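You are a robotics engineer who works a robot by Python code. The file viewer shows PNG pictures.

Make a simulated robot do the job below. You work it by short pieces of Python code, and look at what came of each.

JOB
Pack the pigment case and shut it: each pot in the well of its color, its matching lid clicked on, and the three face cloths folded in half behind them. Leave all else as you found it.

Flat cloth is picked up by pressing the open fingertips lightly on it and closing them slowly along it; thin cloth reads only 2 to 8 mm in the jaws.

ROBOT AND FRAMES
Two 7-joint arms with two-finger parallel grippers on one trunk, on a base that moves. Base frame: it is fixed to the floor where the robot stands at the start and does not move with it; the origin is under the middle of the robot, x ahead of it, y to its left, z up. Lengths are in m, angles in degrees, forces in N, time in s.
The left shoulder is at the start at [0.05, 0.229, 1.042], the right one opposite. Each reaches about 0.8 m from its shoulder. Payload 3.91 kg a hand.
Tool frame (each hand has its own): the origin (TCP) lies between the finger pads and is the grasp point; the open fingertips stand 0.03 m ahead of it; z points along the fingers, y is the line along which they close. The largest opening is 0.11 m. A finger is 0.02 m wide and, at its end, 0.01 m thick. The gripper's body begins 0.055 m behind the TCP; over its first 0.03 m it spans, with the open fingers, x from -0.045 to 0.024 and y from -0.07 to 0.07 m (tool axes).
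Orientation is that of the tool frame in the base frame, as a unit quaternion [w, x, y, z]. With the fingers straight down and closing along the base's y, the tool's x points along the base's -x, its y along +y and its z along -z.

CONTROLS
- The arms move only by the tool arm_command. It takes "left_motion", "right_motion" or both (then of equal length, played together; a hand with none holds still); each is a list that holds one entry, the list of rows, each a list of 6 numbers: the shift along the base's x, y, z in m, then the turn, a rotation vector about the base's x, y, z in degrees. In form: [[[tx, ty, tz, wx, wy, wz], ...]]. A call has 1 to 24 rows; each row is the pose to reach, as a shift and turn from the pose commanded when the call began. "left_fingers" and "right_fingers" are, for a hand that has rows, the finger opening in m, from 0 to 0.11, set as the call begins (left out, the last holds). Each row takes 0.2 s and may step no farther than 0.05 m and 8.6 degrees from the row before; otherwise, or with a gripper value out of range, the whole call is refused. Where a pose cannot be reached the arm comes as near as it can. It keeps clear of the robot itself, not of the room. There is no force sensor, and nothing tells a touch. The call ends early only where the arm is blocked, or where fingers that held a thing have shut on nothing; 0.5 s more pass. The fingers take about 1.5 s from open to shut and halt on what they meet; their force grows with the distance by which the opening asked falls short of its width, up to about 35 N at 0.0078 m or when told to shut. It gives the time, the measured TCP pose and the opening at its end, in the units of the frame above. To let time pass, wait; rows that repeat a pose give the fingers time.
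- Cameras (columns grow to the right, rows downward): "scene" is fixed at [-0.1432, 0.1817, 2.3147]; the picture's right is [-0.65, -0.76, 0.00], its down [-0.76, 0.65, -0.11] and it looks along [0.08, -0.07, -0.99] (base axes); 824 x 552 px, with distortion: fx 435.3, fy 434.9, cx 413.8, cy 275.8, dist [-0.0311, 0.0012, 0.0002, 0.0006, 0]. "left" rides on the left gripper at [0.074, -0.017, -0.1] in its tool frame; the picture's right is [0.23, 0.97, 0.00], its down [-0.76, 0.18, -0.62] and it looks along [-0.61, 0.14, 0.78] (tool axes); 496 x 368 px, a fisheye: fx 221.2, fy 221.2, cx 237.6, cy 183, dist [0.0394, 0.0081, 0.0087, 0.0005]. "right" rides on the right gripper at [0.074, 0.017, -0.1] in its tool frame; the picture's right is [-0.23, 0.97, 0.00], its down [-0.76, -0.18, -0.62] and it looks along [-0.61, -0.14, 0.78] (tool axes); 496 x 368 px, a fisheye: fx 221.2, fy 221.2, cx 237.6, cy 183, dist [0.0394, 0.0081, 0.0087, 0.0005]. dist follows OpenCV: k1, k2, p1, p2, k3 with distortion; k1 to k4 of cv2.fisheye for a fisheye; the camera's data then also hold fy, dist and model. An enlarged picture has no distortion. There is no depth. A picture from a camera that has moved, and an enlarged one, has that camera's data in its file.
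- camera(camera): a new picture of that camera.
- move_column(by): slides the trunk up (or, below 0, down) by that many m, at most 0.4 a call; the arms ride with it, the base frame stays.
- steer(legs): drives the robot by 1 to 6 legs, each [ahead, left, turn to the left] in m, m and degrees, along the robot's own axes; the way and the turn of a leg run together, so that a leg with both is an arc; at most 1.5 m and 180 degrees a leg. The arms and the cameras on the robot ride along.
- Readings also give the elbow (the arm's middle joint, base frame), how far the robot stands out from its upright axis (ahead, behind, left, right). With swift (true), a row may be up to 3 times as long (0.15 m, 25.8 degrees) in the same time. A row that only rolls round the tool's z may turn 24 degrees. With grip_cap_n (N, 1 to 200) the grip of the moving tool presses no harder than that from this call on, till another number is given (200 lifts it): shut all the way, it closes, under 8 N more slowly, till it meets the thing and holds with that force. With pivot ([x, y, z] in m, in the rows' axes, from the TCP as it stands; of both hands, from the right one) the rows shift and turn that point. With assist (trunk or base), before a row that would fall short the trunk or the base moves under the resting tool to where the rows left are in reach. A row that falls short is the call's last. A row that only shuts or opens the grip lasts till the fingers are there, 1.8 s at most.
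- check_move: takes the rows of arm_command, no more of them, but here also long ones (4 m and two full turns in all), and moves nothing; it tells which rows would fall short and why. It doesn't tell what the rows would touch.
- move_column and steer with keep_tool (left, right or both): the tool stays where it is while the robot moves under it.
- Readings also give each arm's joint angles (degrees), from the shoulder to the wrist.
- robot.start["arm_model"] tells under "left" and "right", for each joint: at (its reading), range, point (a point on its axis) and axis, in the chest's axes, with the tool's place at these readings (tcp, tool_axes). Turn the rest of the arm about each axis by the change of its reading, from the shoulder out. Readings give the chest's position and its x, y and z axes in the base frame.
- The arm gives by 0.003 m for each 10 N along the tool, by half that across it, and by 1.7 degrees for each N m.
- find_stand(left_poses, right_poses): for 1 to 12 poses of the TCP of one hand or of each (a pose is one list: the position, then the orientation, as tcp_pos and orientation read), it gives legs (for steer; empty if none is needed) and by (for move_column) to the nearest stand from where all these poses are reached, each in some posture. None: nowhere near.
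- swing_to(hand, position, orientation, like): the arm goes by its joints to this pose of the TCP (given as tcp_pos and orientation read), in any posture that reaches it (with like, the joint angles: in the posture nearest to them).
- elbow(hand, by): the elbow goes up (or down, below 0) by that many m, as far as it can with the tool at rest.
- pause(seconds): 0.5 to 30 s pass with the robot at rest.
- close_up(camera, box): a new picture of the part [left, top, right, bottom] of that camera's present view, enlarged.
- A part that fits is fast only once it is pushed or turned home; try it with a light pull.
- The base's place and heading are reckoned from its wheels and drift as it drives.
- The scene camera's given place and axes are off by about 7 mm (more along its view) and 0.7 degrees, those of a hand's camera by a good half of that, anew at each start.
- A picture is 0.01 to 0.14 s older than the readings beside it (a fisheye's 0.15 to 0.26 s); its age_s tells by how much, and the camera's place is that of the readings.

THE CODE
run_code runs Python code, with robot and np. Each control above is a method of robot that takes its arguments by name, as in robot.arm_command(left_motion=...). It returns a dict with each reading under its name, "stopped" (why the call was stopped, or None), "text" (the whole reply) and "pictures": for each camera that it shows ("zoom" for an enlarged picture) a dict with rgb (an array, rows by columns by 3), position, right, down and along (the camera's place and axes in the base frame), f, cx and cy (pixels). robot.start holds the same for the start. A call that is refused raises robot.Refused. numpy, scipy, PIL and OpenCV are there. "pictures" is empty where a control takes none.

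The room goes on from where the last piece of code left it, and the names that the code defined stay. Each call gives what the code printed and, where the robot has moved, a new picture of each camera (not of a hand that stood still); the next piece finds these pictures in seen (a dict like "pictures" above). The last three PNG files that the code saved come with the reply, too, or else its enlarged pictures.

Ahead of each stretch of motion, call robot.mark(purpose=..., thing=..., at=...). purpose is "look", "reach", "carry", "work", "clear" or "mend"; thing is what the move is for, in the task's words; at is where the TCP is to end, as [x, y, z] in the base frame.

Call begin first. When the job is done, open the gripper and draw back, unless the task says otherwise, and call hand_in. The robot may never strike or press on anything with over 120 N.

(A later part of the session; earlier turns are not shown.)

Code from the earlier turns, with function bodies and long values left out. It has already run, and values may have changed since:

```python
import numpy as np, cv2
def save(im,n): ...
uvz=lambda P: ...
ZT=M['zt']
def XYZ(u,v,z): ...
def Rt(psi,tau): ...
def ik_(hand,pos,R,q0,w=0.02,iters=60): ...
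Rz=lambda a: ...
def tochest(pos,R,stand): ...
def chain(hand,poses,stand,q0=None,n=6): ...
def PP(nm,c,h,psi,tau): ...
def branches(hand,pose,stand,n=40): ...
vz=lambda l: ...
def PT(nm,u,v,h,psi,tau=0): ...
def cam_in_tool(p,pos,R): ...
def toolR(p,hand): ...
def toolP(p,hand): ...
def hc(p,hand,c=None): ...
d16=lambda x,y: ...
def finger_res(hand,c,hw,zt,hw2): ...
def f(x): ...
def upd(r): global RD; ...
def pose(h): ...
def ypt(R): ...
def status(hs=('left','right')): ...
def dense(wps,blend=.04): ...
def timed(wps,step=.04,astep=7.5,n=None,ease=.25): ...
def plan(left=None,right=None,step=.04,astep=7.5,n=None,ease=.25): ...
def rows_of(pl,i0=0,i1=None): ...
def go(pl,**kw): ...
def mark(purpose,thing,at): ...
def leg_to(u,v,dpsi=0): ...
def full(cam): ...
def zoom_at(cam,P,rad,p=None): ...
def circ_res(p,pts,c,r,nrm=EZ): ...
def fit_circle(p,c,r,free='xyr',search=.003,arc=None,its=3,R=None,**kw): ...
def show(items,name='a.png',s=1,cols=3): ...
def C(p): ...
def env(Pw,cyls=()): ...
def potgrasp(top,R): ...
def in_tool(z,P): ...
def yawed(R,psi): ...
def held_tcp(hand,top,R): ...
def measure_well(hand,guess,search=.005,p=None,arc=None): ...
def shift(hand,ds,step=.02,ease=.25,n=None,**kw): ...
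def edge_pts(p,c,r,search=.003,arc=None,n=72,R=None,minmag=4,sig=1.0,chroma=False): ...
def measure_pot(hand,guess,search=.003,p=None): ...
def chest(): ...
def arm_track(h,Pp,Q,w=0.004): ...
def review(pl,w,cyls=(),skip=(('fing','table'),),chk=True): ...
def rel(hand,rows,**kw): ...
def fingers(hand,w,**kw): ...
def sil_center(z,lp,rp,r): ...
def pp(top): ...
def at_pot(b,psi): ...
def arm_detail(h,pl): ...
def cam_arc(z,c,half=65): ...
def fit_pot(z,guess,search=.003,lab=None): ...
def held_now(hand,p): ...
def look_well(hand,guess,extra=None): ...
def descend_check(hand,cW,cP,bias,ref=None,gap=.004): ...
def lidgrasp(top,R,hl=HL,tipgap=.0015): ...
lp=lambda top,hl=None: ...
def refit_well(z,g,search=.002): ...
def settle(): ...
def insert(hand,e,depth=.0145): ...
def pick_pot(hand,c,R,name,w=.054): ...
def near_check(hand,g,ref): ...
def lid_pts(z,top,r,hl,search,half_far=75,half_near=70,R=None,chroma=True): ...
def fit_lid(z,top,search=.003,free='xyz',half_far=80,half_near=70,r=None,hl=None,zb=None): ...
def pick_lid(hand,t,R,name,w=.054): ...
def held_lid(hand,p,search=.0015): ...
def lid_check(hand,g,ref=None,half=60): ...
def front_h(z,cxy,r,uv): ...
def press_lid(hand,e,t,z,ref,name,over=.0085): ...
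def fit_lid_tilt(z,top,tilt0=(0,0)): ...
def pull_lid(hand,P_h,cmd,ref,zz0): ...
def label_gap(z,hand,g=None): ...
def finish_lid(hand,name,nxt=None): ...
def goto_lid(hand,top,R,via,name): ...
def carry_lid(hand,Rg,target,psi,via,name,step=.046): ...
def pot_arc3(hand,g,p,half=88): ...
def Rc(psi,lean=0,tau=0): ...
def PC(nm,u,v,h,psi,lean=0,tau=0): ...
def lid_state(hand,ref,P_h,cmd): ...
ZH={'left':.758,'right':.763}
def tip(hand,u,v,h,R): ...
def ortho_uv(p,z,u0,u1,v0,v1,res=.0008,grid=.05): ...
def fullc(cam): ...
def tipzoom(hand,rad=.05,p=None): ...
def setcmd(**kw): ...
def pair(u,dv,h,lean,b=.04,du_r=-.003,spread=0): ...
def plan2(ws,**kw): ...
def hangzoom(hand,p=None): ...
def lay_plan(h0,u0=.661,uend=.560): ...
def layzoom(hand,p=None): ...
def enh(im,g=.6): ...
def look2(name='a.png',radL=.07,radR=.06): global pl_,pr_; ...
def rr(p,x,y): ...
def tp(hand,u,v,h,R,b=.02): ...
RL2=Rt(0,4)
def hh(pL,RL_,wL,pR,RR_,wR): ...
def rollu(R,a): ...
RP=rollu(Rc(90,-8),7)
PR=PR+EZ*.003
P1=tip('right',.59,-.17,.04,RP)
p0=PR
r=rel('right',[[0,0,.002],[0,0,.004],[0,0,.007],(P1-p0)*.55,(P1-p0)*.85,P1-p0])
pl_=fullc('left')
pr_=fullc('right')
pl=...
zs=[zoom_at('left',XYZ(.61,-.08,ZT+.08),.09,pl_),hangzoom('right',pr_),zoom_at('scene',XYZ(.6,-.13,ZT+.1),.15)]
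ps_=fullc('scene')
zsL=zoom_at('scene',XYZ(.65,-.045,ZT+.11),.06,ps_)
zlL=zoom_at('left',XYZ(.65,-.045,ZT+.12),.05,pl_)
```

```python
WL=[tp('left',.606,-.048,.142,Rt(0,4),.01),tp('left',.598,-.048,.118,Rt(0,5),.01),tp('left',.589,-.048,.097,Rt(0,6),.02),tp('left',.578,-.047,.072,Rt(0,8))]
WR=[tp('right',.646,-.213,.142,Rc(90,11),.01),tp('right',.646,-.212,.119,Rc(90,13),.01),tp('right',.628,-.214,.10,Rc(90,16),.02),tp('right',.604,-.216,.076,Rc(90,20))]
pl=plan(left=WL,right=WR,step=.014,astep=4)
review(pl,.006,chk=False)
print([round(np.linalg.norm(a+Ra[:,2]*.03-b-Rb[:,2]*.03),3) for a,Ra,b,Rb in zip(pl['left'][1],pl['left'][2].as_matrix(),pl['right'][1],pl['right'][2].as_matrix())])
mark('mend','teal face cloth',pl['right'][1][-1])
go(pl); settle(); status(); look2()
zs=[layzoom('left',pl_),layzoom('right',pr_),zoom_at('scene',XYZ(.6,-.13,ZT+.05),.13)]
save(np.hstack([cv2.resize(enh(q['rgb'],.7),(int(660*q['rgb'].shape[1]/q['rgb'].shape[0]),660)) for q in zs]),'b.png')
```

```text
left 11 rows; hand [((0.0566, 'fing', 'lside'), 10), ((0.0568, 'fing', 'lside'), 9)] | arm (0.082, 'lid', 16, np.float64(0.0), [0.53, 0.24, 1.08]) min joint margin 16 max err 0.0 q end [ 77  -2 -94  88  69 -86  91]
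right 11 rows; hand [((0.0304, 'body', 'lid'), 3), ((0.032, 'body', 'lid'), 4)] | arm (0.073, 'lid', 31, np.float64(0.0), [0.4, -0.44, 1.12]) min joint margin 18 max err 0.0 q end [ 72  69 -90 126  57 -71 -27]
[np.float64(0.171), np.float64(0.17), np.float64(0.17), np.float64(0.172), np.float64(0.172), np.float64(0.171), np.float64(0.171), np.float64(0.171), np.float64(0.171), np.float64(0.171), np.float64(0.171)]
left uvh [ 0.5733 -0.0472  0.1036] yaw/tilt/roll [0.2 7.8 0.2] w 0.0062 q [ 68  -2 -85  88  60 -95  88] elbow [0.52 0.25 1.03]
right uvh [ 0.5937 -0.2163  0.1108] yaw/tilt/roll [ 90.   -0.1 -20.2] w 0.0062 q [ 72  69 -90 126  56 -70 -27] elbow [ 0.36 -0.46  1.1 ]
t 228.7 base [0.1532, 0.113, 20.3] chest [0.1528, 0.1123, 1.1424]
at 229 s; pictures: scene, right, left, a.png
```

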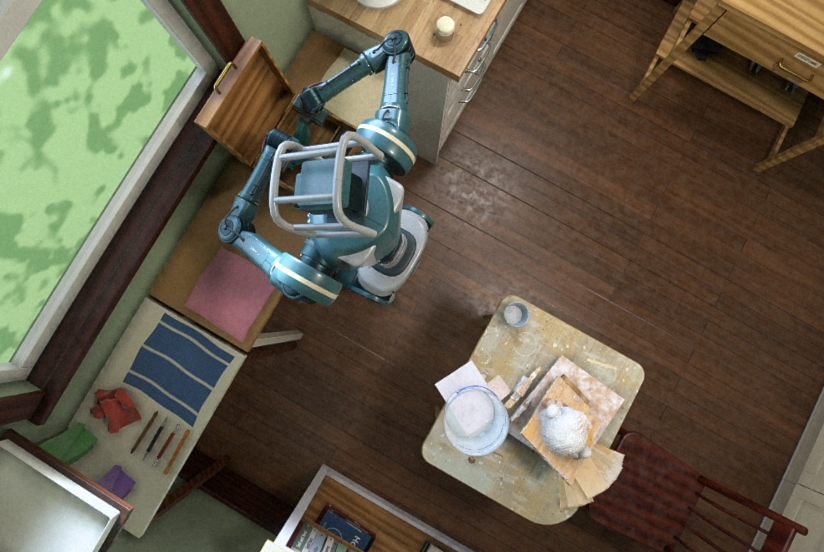

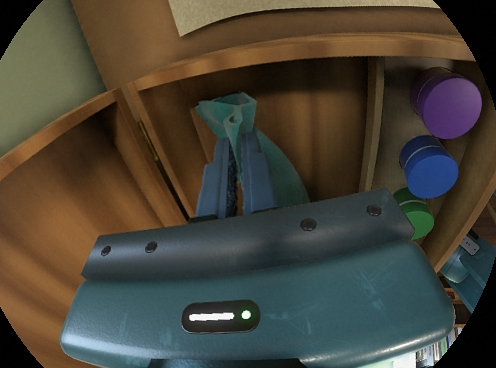

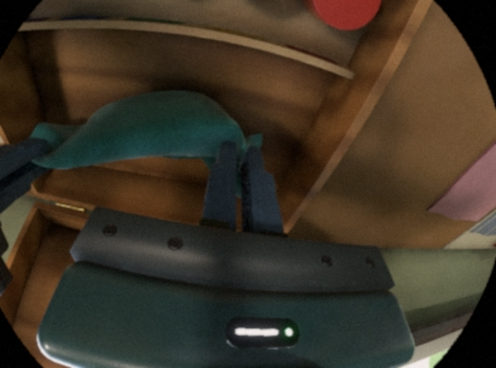

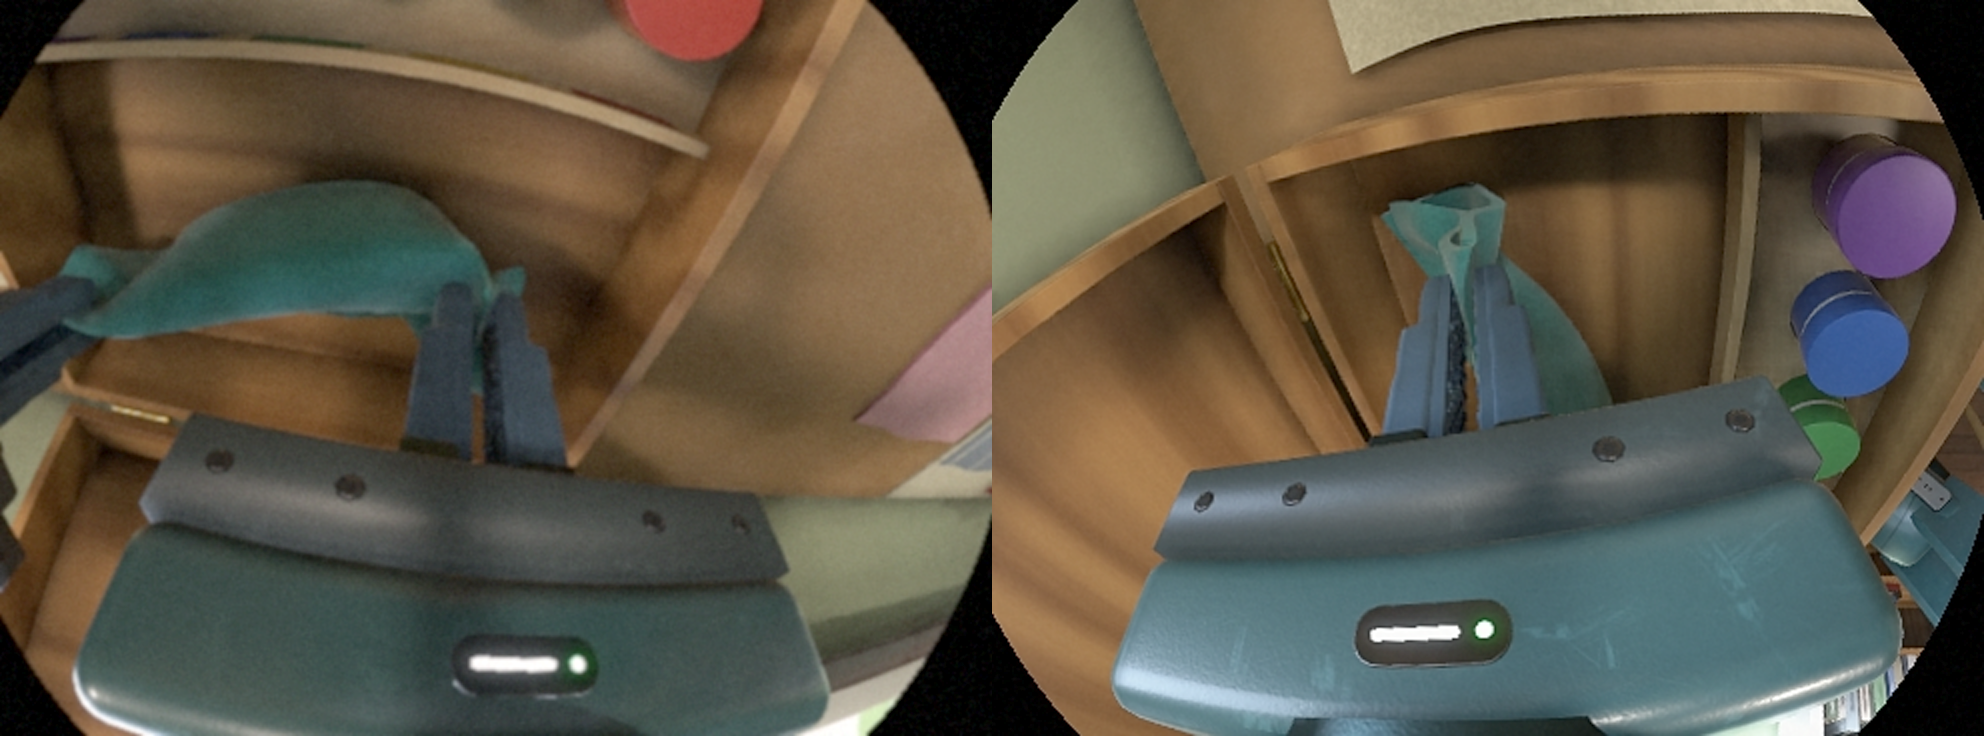

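```python
zs=[zoom_at('left',XYZ(.60,-.11,ZT+.04),.09,pl_),zoom_at('right',XYZ(.62,-.21,ZT+.03),.05,pr_)]
save(np.hstack([cv2.resize(enh(q['rgb'],.7),(900,900)) for q in zs]),'b.png')
save(enh(zoom_at('scene',XYZ(.62,-.12,ZT+.05),.1)['rgb'],.7),'c.png')
```

```text
at 229 s; pictures: b.png, c.png
```

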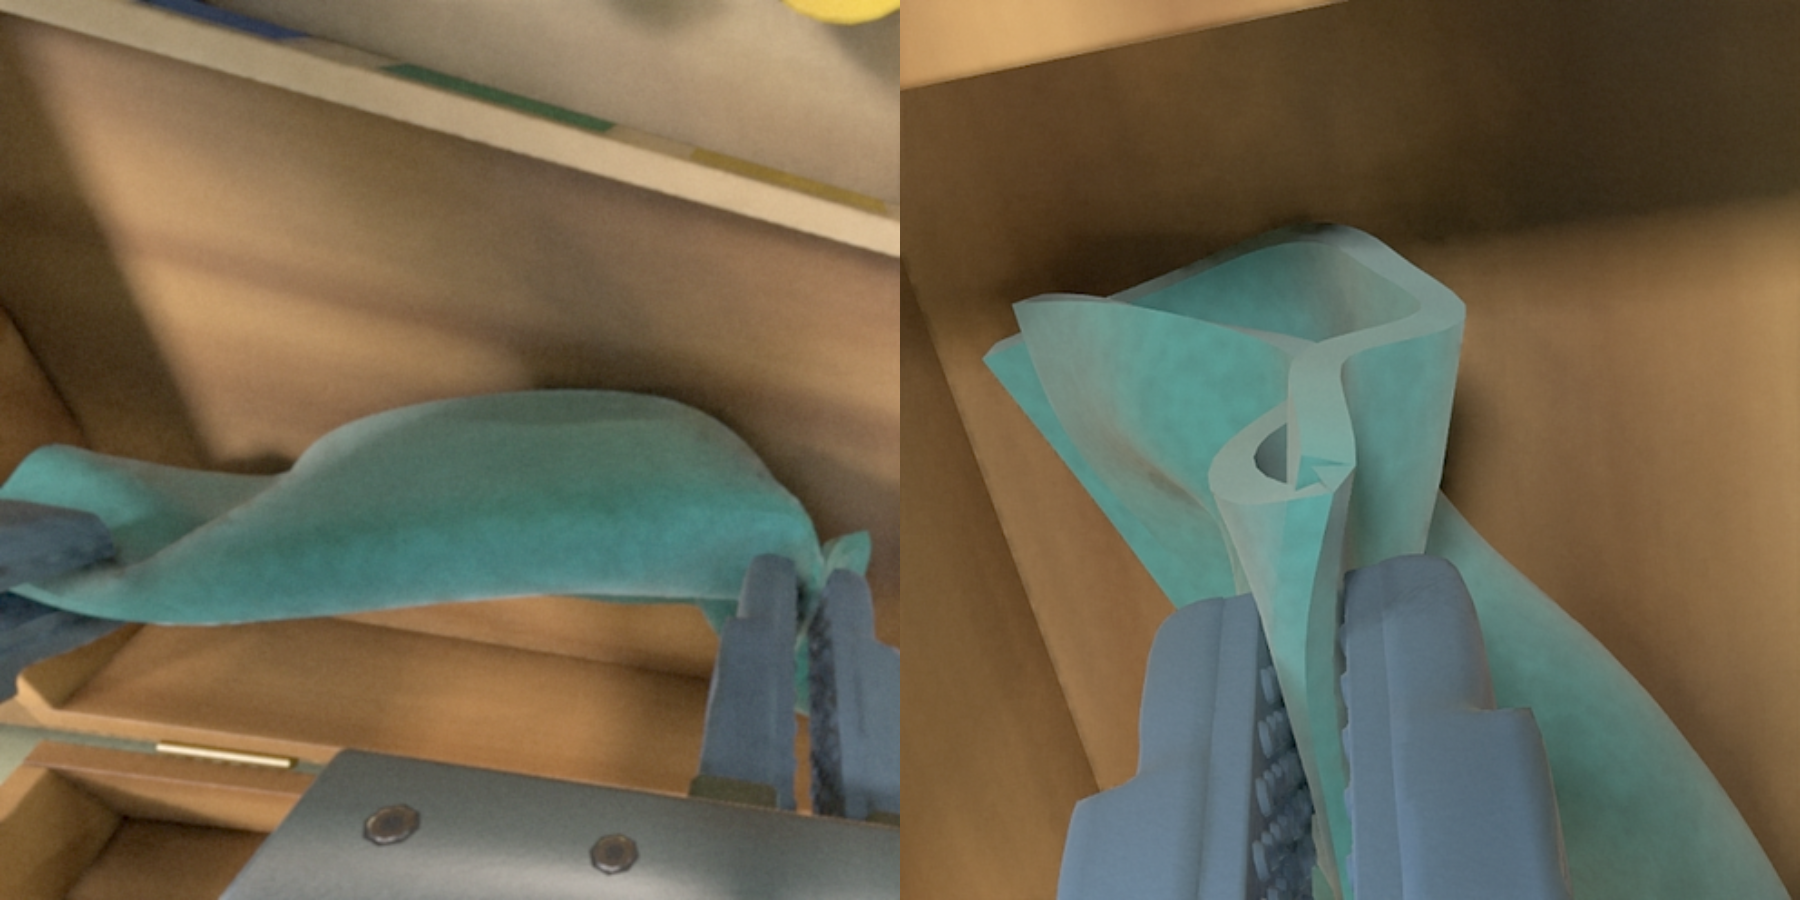

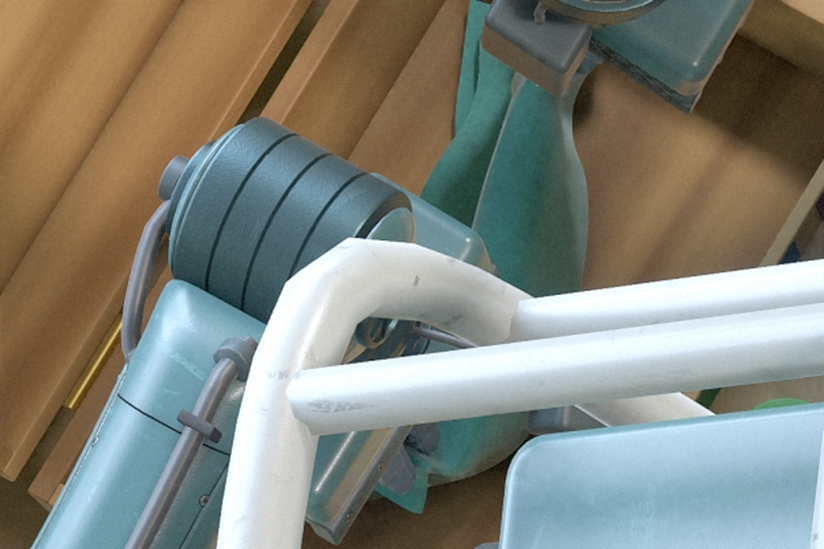

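```python
WL=[tp('left',.558,-.045,.05,Rt(0,10),.02),tp('left',.546,-.043,.021,Rt(0,12))]
WR=[tp('right',.572,-.219,.052,Rc(90,22),.02),tp('right',.547,-.221,.027,Rc(90,22))]
pl=plan(left=WL,right=WR,step=.013,astep=4)
review(pl,{'left':.006,'right':.016},chk=False)
mark('mend','teal face cloth',pl['right'][1][-1])
go(pl); settle(); status(); look2()
zs=[zoom_at('left',XYZ(.57,-.10,ZT+.02),.07,pl_),zoom_at('right',XYZ(.59,-.21,ZT+.02),.06,pr_)]
save(np.hstack([cv2.resize(enh(q['rgb'],.7),(900,900)) for q in zs]),'b.png')
save(enh(zoom_at('scene',XYZ(.62,-.12,ZT+.03),.11)['rgb'],.7),'c.png')
```

```text
left 8 rows; hand [((0.0095, 'fing', 'floor'), 7), ((0.0119, 'fing', 'floor'), 6)] | arm (0.122, 'lid', 21, np.float64(0.0), [0.52, 0.25, 1.03]) min joint margin 21 max err 0.0 q end [ 67  -1 -96  94  55 -88  97]
right 8 rows; hand [((0.0111, 'fing', 'div'), 7), ((0.0141, 'fing', 'div'), 6)] | arm (0.121, 'front', 11, np.float64(0.0), [0.32, -0.47, 1.09]) min joint margin 11 max err 0.0 q end [ 59  74 -92 133  40 -65 -19]
left uvh [ 0.5402 -0.0427  0.0524] yaw/tilt/roll [ 0.1 12.1 -0.4] w 0.0062 q [ 64  -1 -92  94  52 -91  95] elbow [0.51 0.26 1.  ]
right uvh [ 0.5352 -0.2207  0.0616] yaw/tilt/roll [ 89.9  -0.  -22.1] w 0.0062 q [ 62  74 -96 133  39 -65 -18] elbow [ 0.33 -0.47  1.09]
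t 231.3 base [0.1532, 0.113, 20.3] chest [0.1528, 0.1122, 1.1423]
at 231 s; pictures: scene, right, left, a.png, b.png, c.png
```

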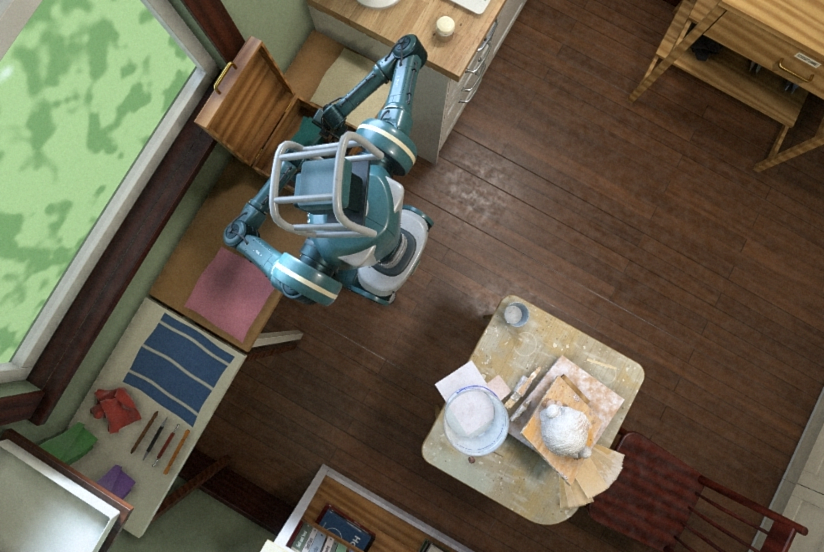

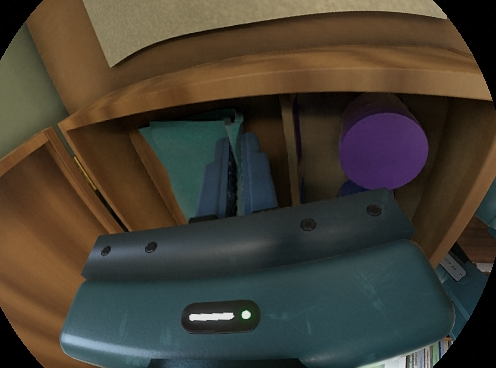

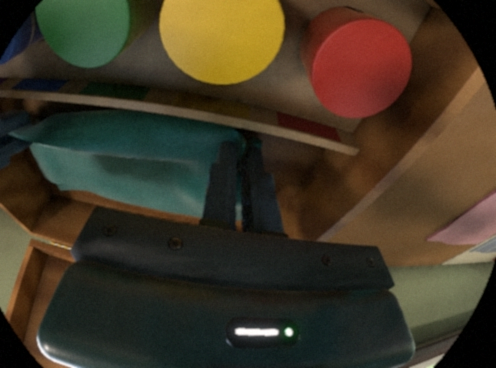

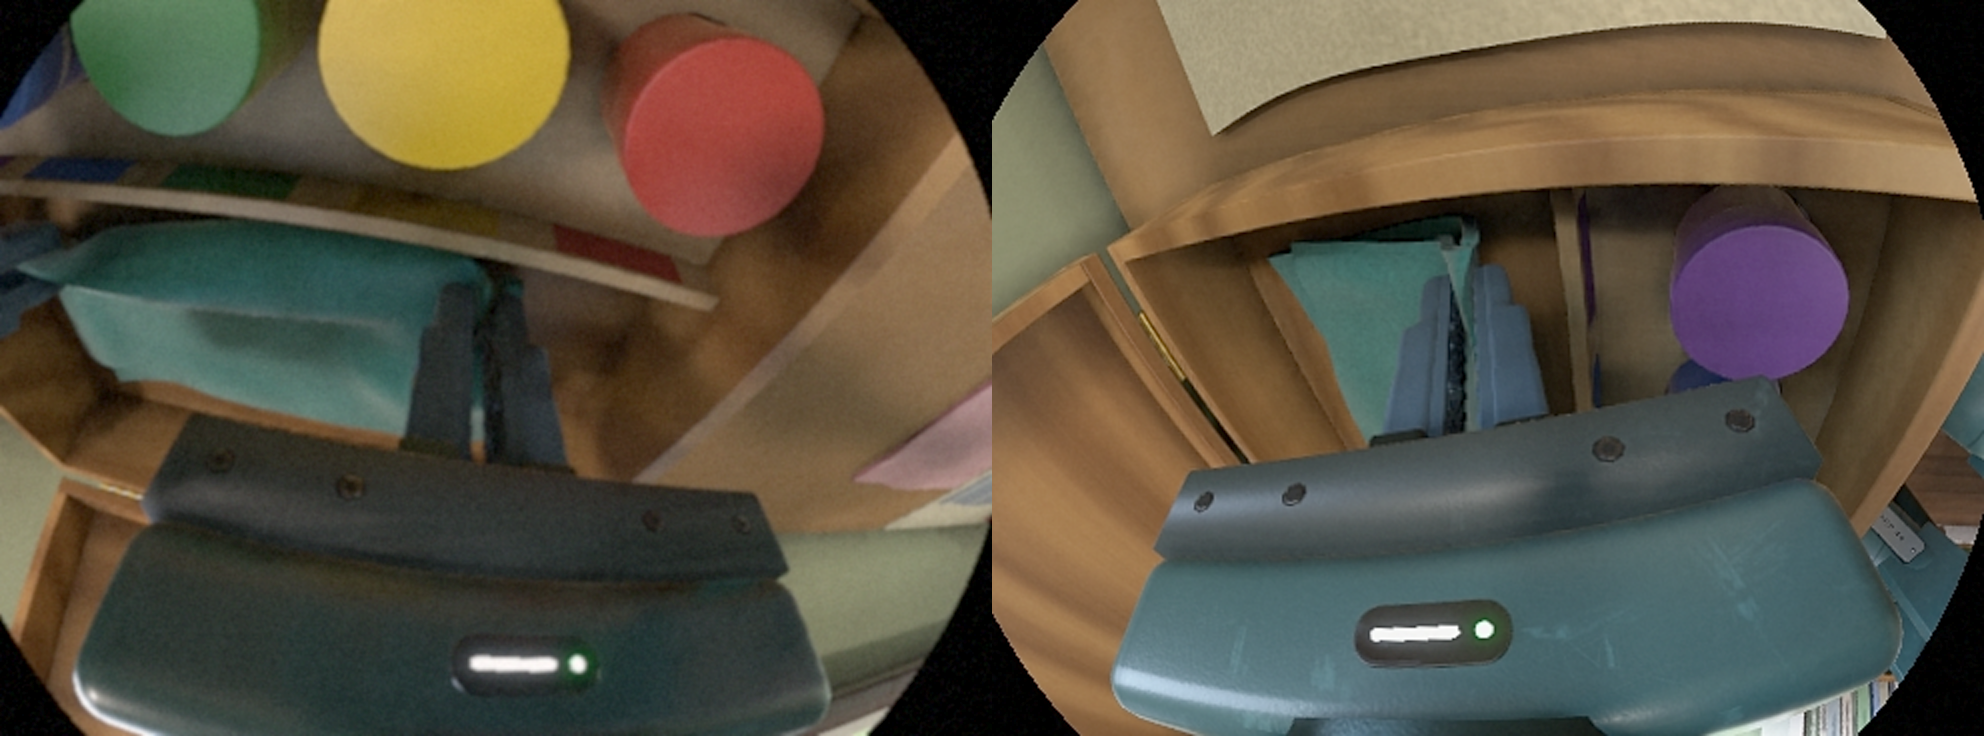

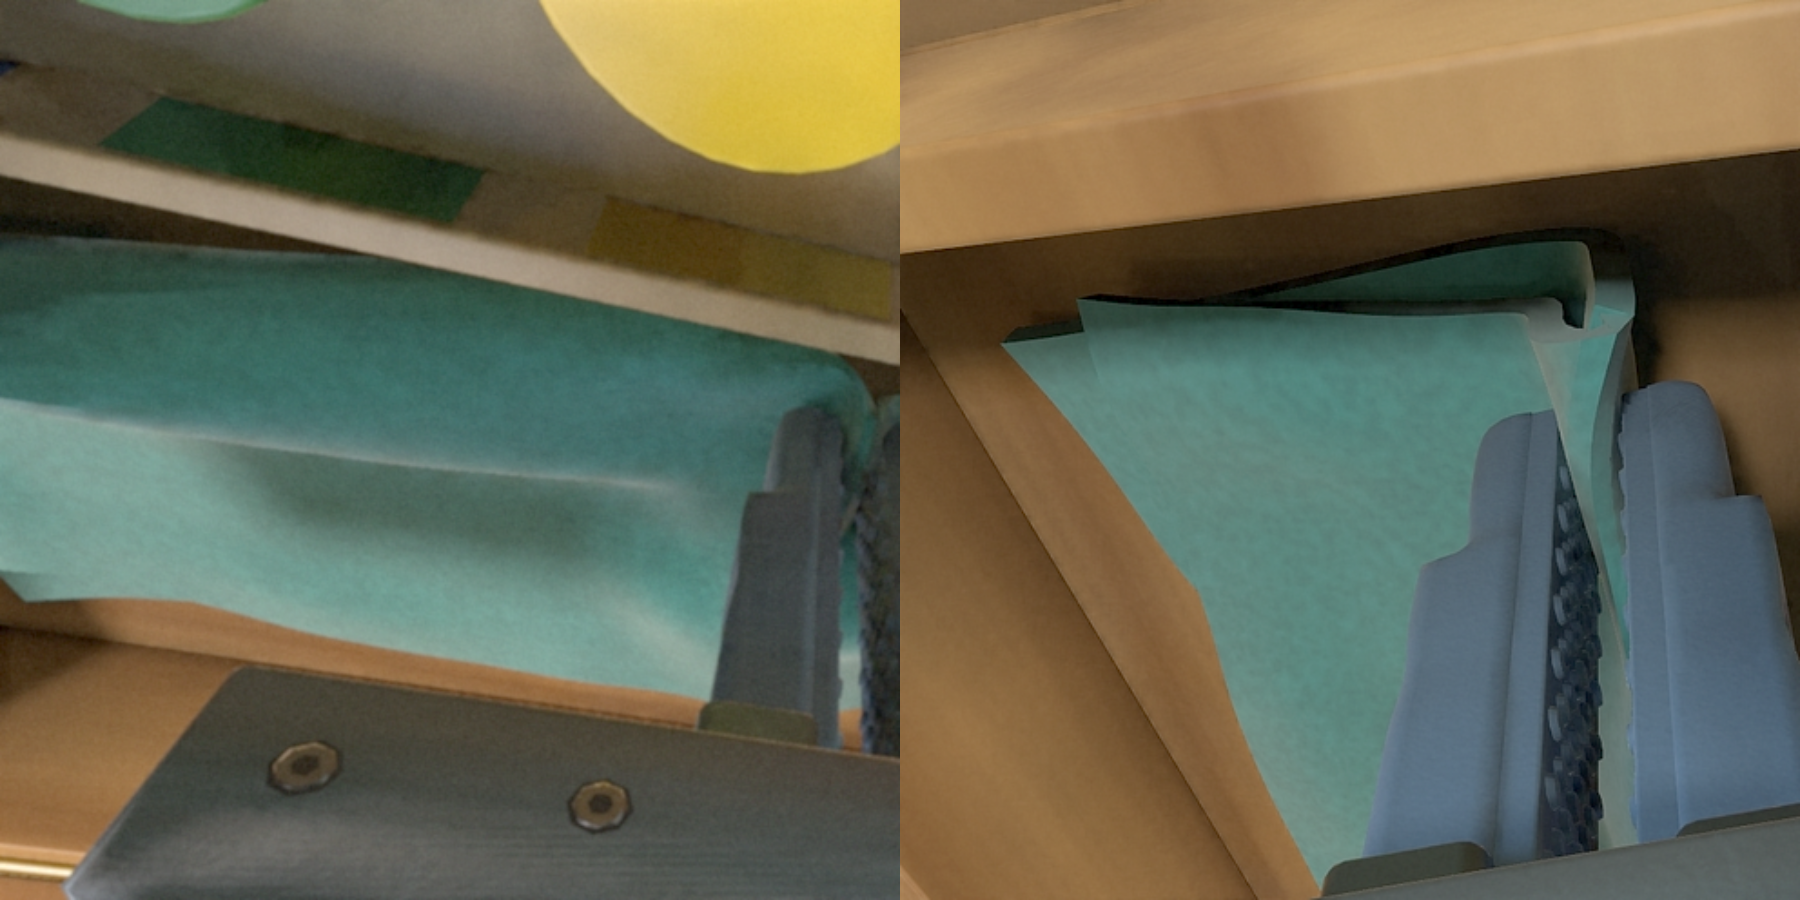

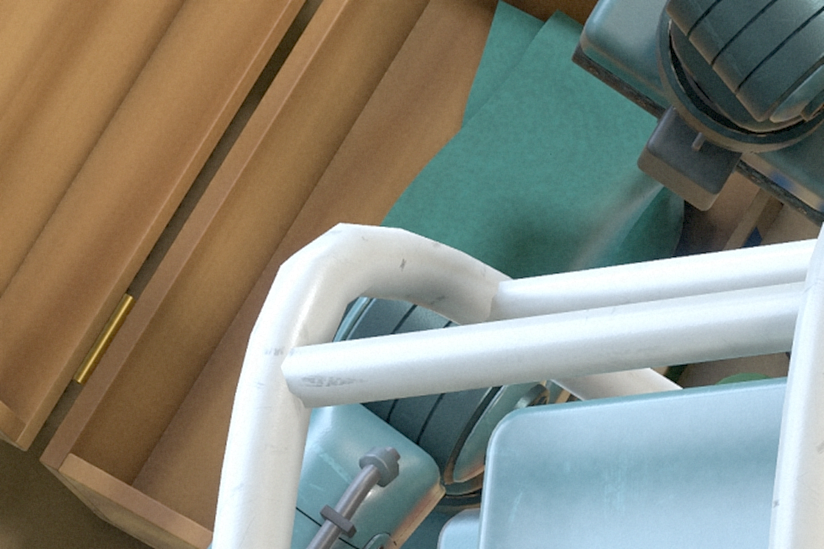

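```python
p0,R0=pose('right')
d=lambda du,dv,dh: XYZ(du,dv,dh)
mark('clear','teal face cloth',p0+d(.004,-.008,.03))
r=rel('right',[d(.001,0,0),d(.003,0,0),d(.004,0,.001),d(.004,-.002,.004),d(.004,-.006,.014),d(.004,-.008,.025),d(.004,-.008,.03)],right_fingers=.028)
settle(); status(['right']); look2()
zs=[zoom_at('left',XYZ(.56,-.19,ZT+.03),.06,pl_),zoom_at('right',XYZ(.58,-.21,ZT+.025),.06,pr_)]
save(np.hstack([cv2.resize(enh(q['rgb'],.7),(900,900)) for q in zs]),'b.png')
```

```text
right uvh [ 0.5395 -0.2288  0.0907] yaw/tilt/roll [ 90.   -0.1 -22.2] w 0.0282 q [ 66  77 -93 135  46 -66 -22] elbow [ 0.31 -0.47  1.1 ]
t 234.1 base [0.1532, 0.113, 20.3] chest [0.1528, 0.1122, 1.1423]
at 234 s; pictures: scene, right, a.png, b.png
```

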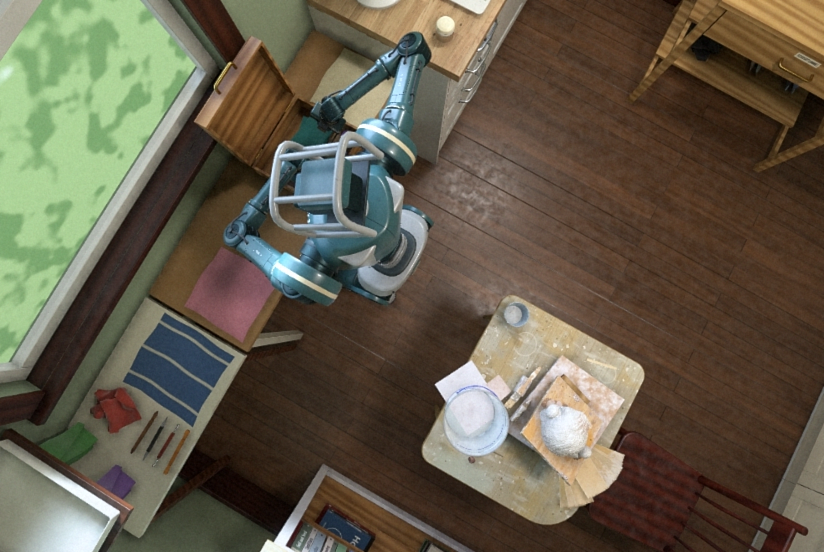

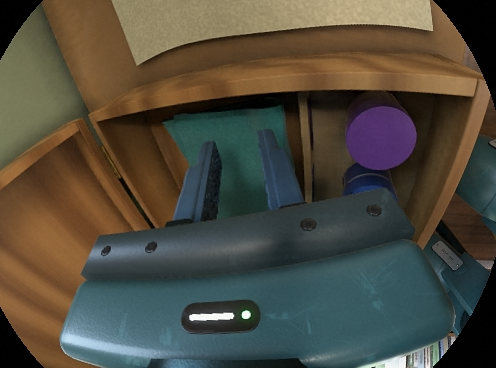

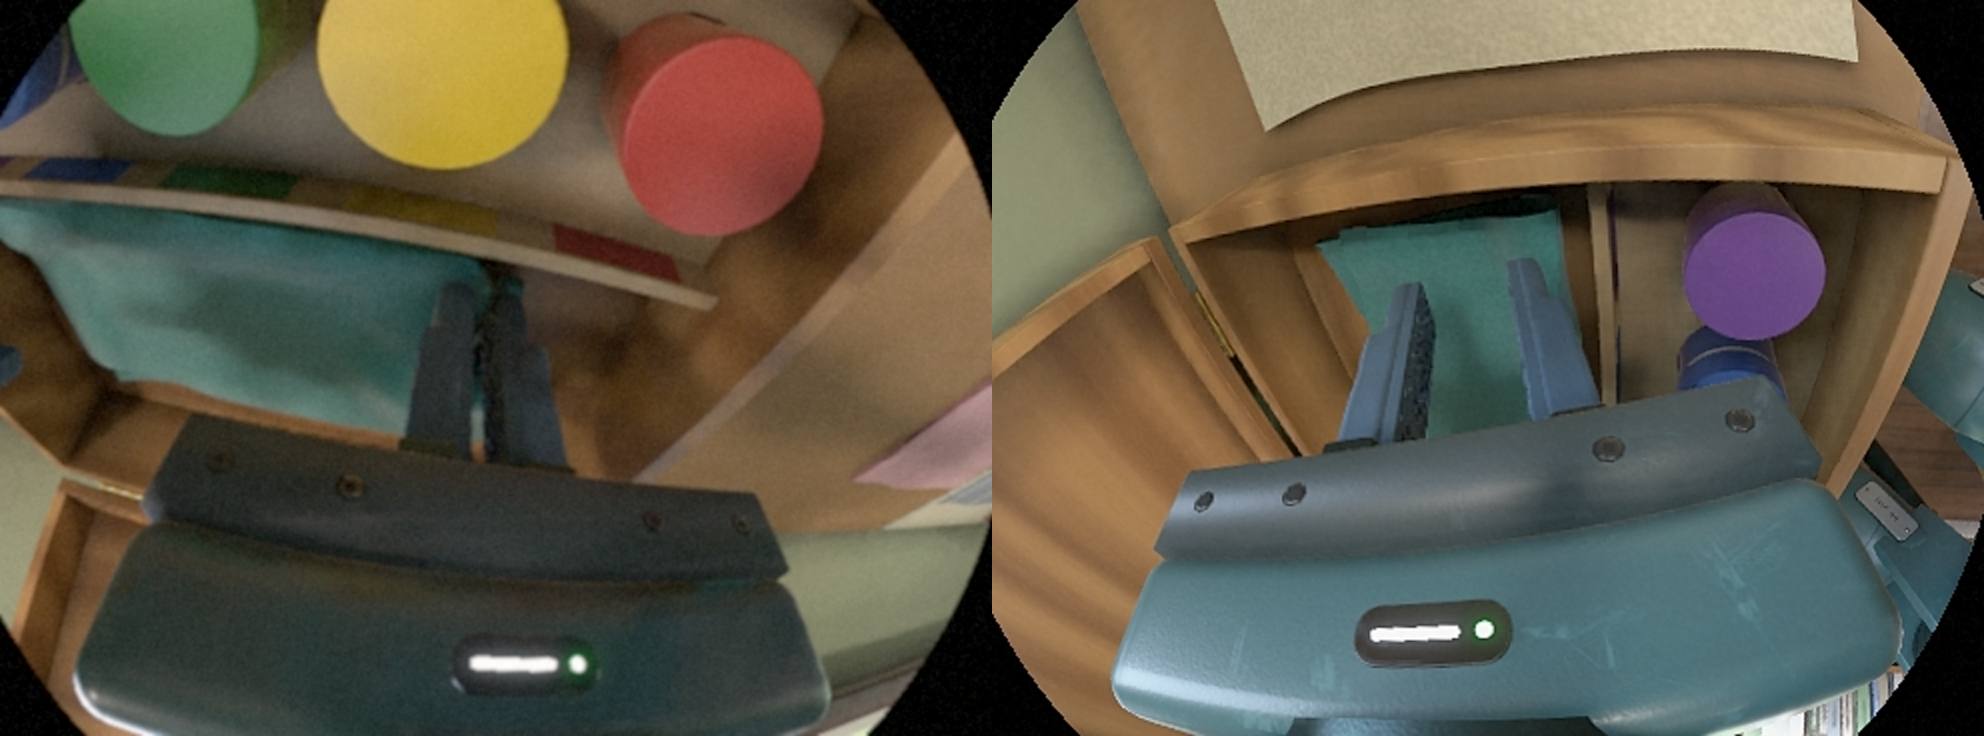

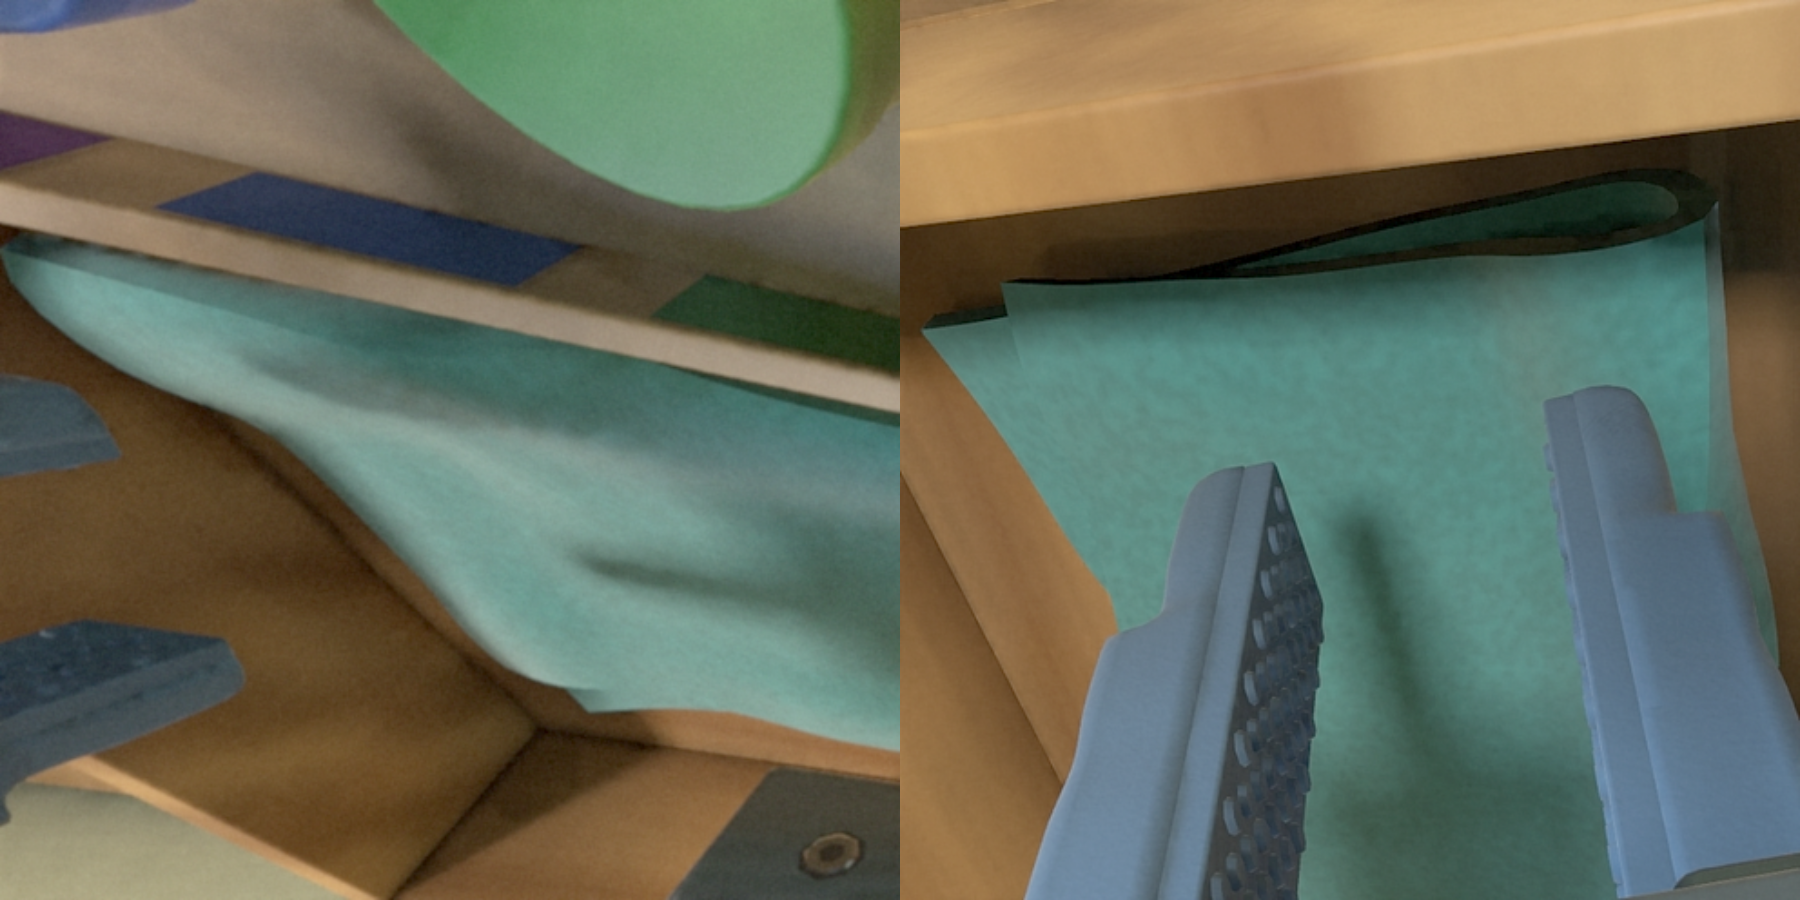

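```python
p0,R0=pose('left')
mark('clear','teal face cloth',p0+d(0,.016,.035))
r=rel('left',[d(0,.001,-.003),d(0,.005,-.005),d(0,.010,-.005),d(0,.014,-.004),d(0,.016,.002),d(0,.016,.014),d(0,.016,.028),d(0,.016,.035)],left_fingers=.036)
settle(); status(['left']); look2()
zs=[zoom_at('left',XYZ(.57,-.04,ZT+.02),.07,pl_),zoom_at('right',XYZ(.58,-.21,ZT+.025),.06,pr_)]
save(np.hstack([cv2.resize(enh(q['rgb'],.7),(900,900)) for q in zs]),'b.png')
```

```text
left uvh [ 0.54   -0.0268  0.0866] yaw/tilt/roll [ 0.1 11.9 -0.4] w 0.0361 q [ 66   2 -89 100  54 -95  96] elbow [0.52 0.27 1.02]
t 236.5 base [0.1532, 0.1131, 20.3] chest [0.1528, 0.1123, 1.1423]
at 237 s; pictures: scene, left, a.png, b.png
```

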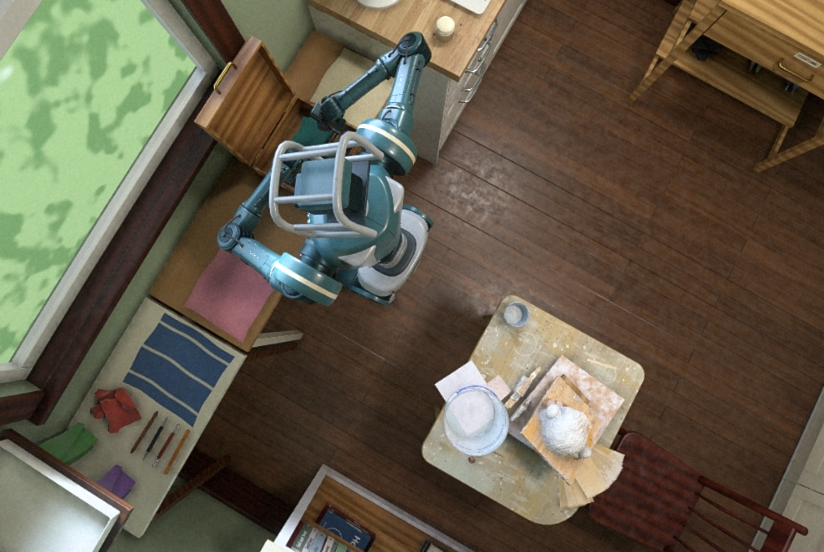

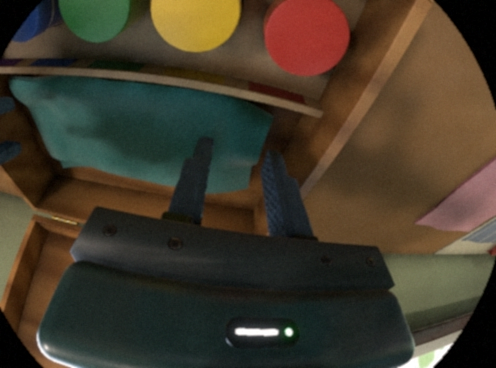

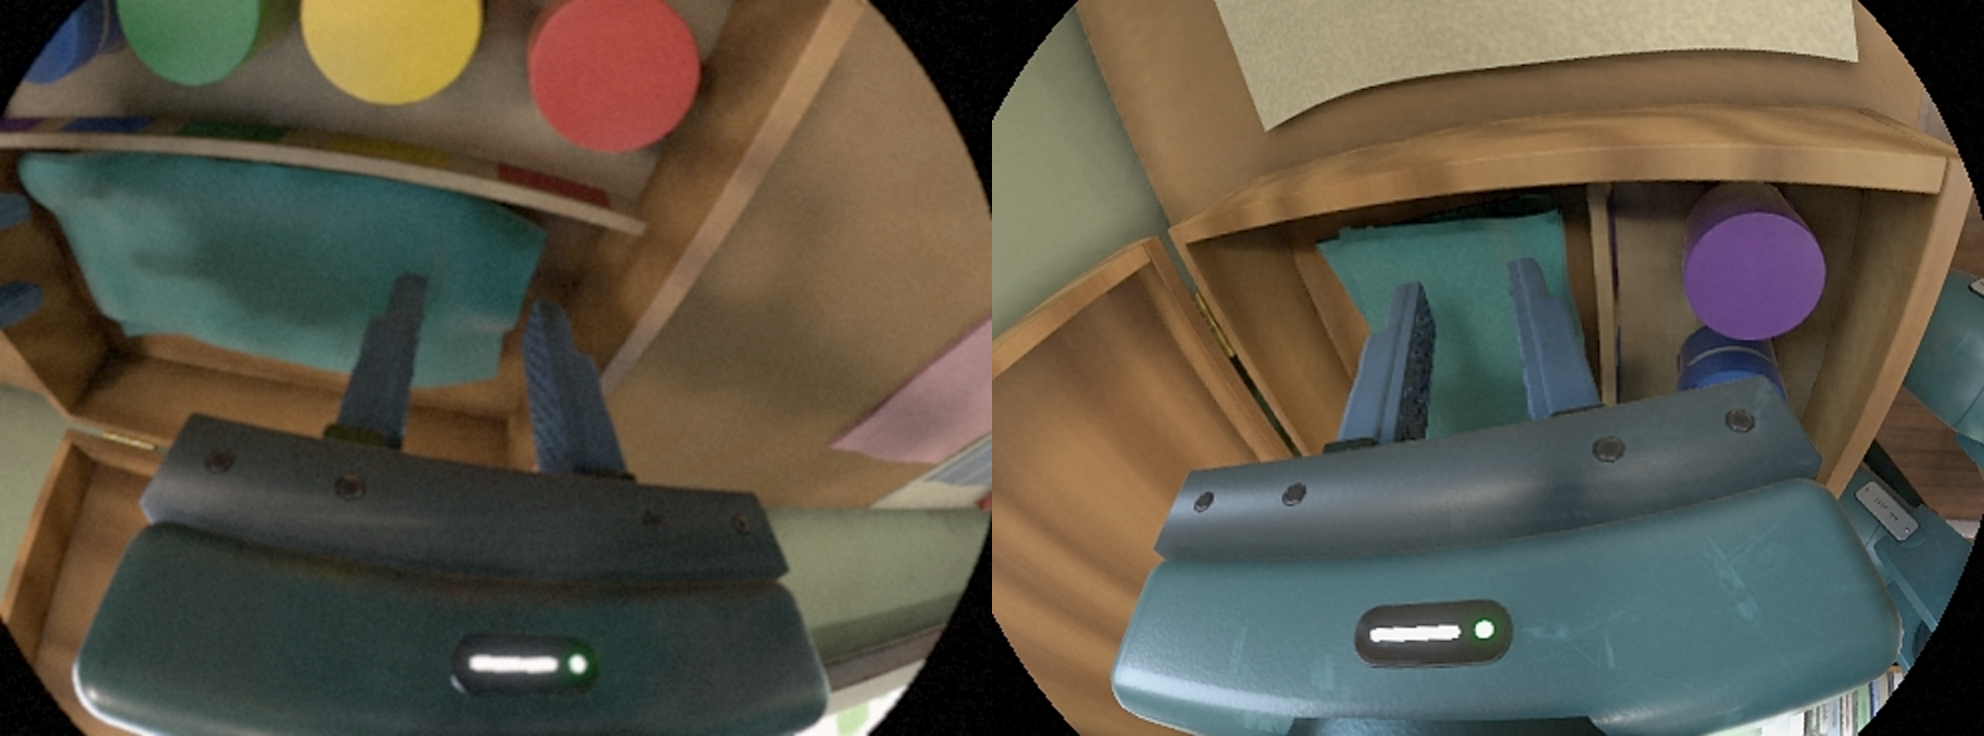

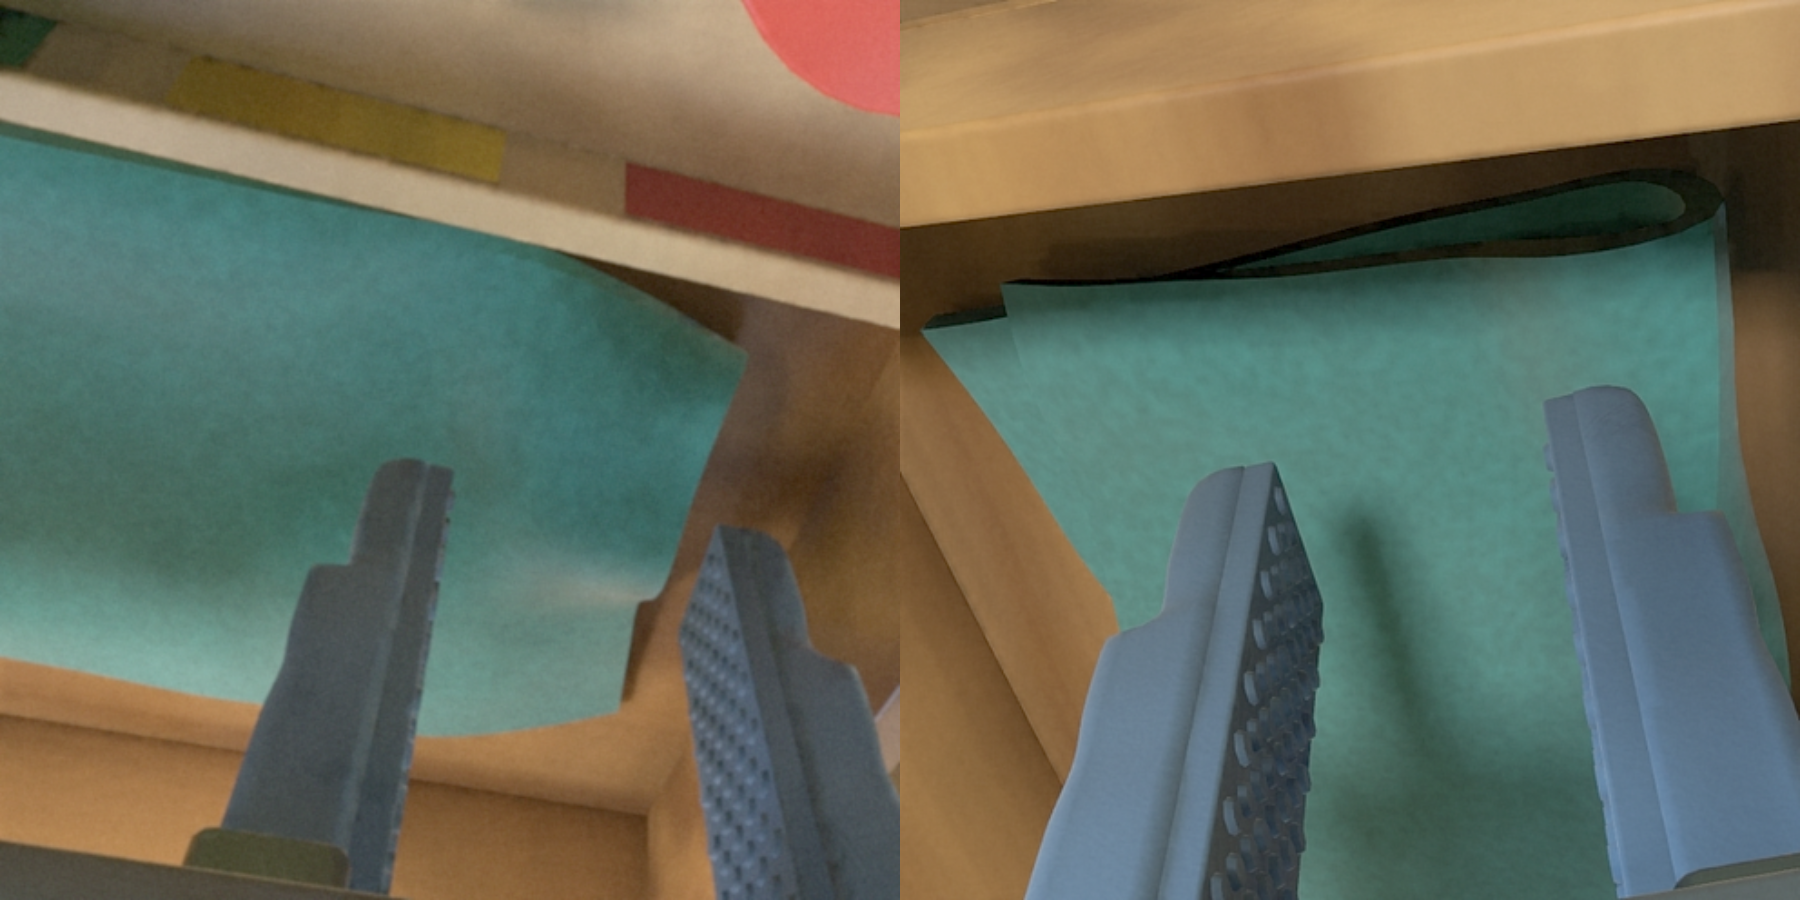

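```python
pl=plan(left=[tp('left',.548,-.024,.085,Rt(-12,9),.02),tp('left',.56,.0,.125,Rc(-90,4))],right=[tp('right',.552,-.222,.09,Rc(90,14),.02),tp('right',.56,-.185,.125,Rc(90,4))],step=.03,astep=8)
review(pl,.048)
mark('clear','teal face cloth',pl['left'][1][-1])
go(pl,left_fingers=.048,right_fingers=.048); settle(); status(); look2()
im1,us,vs=ortho_uv(pl_,ZH['left']+.012,.49,.70,-.28,.04,res=.0004,grid=.02)
im2,us,vs=ortho_uv(pr_,ZH['right']+.012,.49,.70,-.28,.04,res=.0004,grid=.02)
save(enh(np.hstack([im1,im2]),.7),'c.png')
zs=[zoom_at('left',XYZ(.595,-.02,ZT+.015),.065,pl_),zoom_at('right',XYZ(.595,-.23,ZT+.015),.065,pr_)]
save(np.hstack([cv2.resize(enh(q['rgb'],.7),(900,900)) for q in zs]),'b.png')
```

```text
left 16 rows; hand [((0.0139, 'fing', 'lside'), 1), ((0.0139, 'fing', 'lside'), 2)] | arm (0.129, 'lid', 30, np.float64(0.0), [0.54, 0.3, 1.13]) min joint margin 21 max err 0.0 q end [ 88   7 -95 100  83 -85   4]
right 16 rows; hand [((0.0139, 'fing', 'div'), 0), ((0.0165, 'fing', 'div'), 1)] | arm (0.129, 'lid', 18, np.float64(0.0), [0.39, -0.44, 1.11]) min joint margin 9 max err 0.0 q end [ 77  63 -83 126  79 -88 -27]
every row is in reach
left uvh [0.5581 0.     0.1567] yaw/tilt/roll [-90.    0.2   4.2] w 0.0482 q [ 81   7 -88 100  77 -92   2] elbow [0.54 0.3  1.09]
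right uvh [ 0.5578 -0.1847  0.1619] yaw/tilt/roll [90.3 -0.1 -3.9] w 0.0482 q [ 80  63 -86 126  80 -87 -27] elbow [ 0.39 -0.44  1.12]
t 240.7 base [0.1532, 0.113, 20.3] chest [0.1528, 0.1122, 1.1424]
at 241 s; pictures: scene, right, left, a.png, c.png, b.png
```

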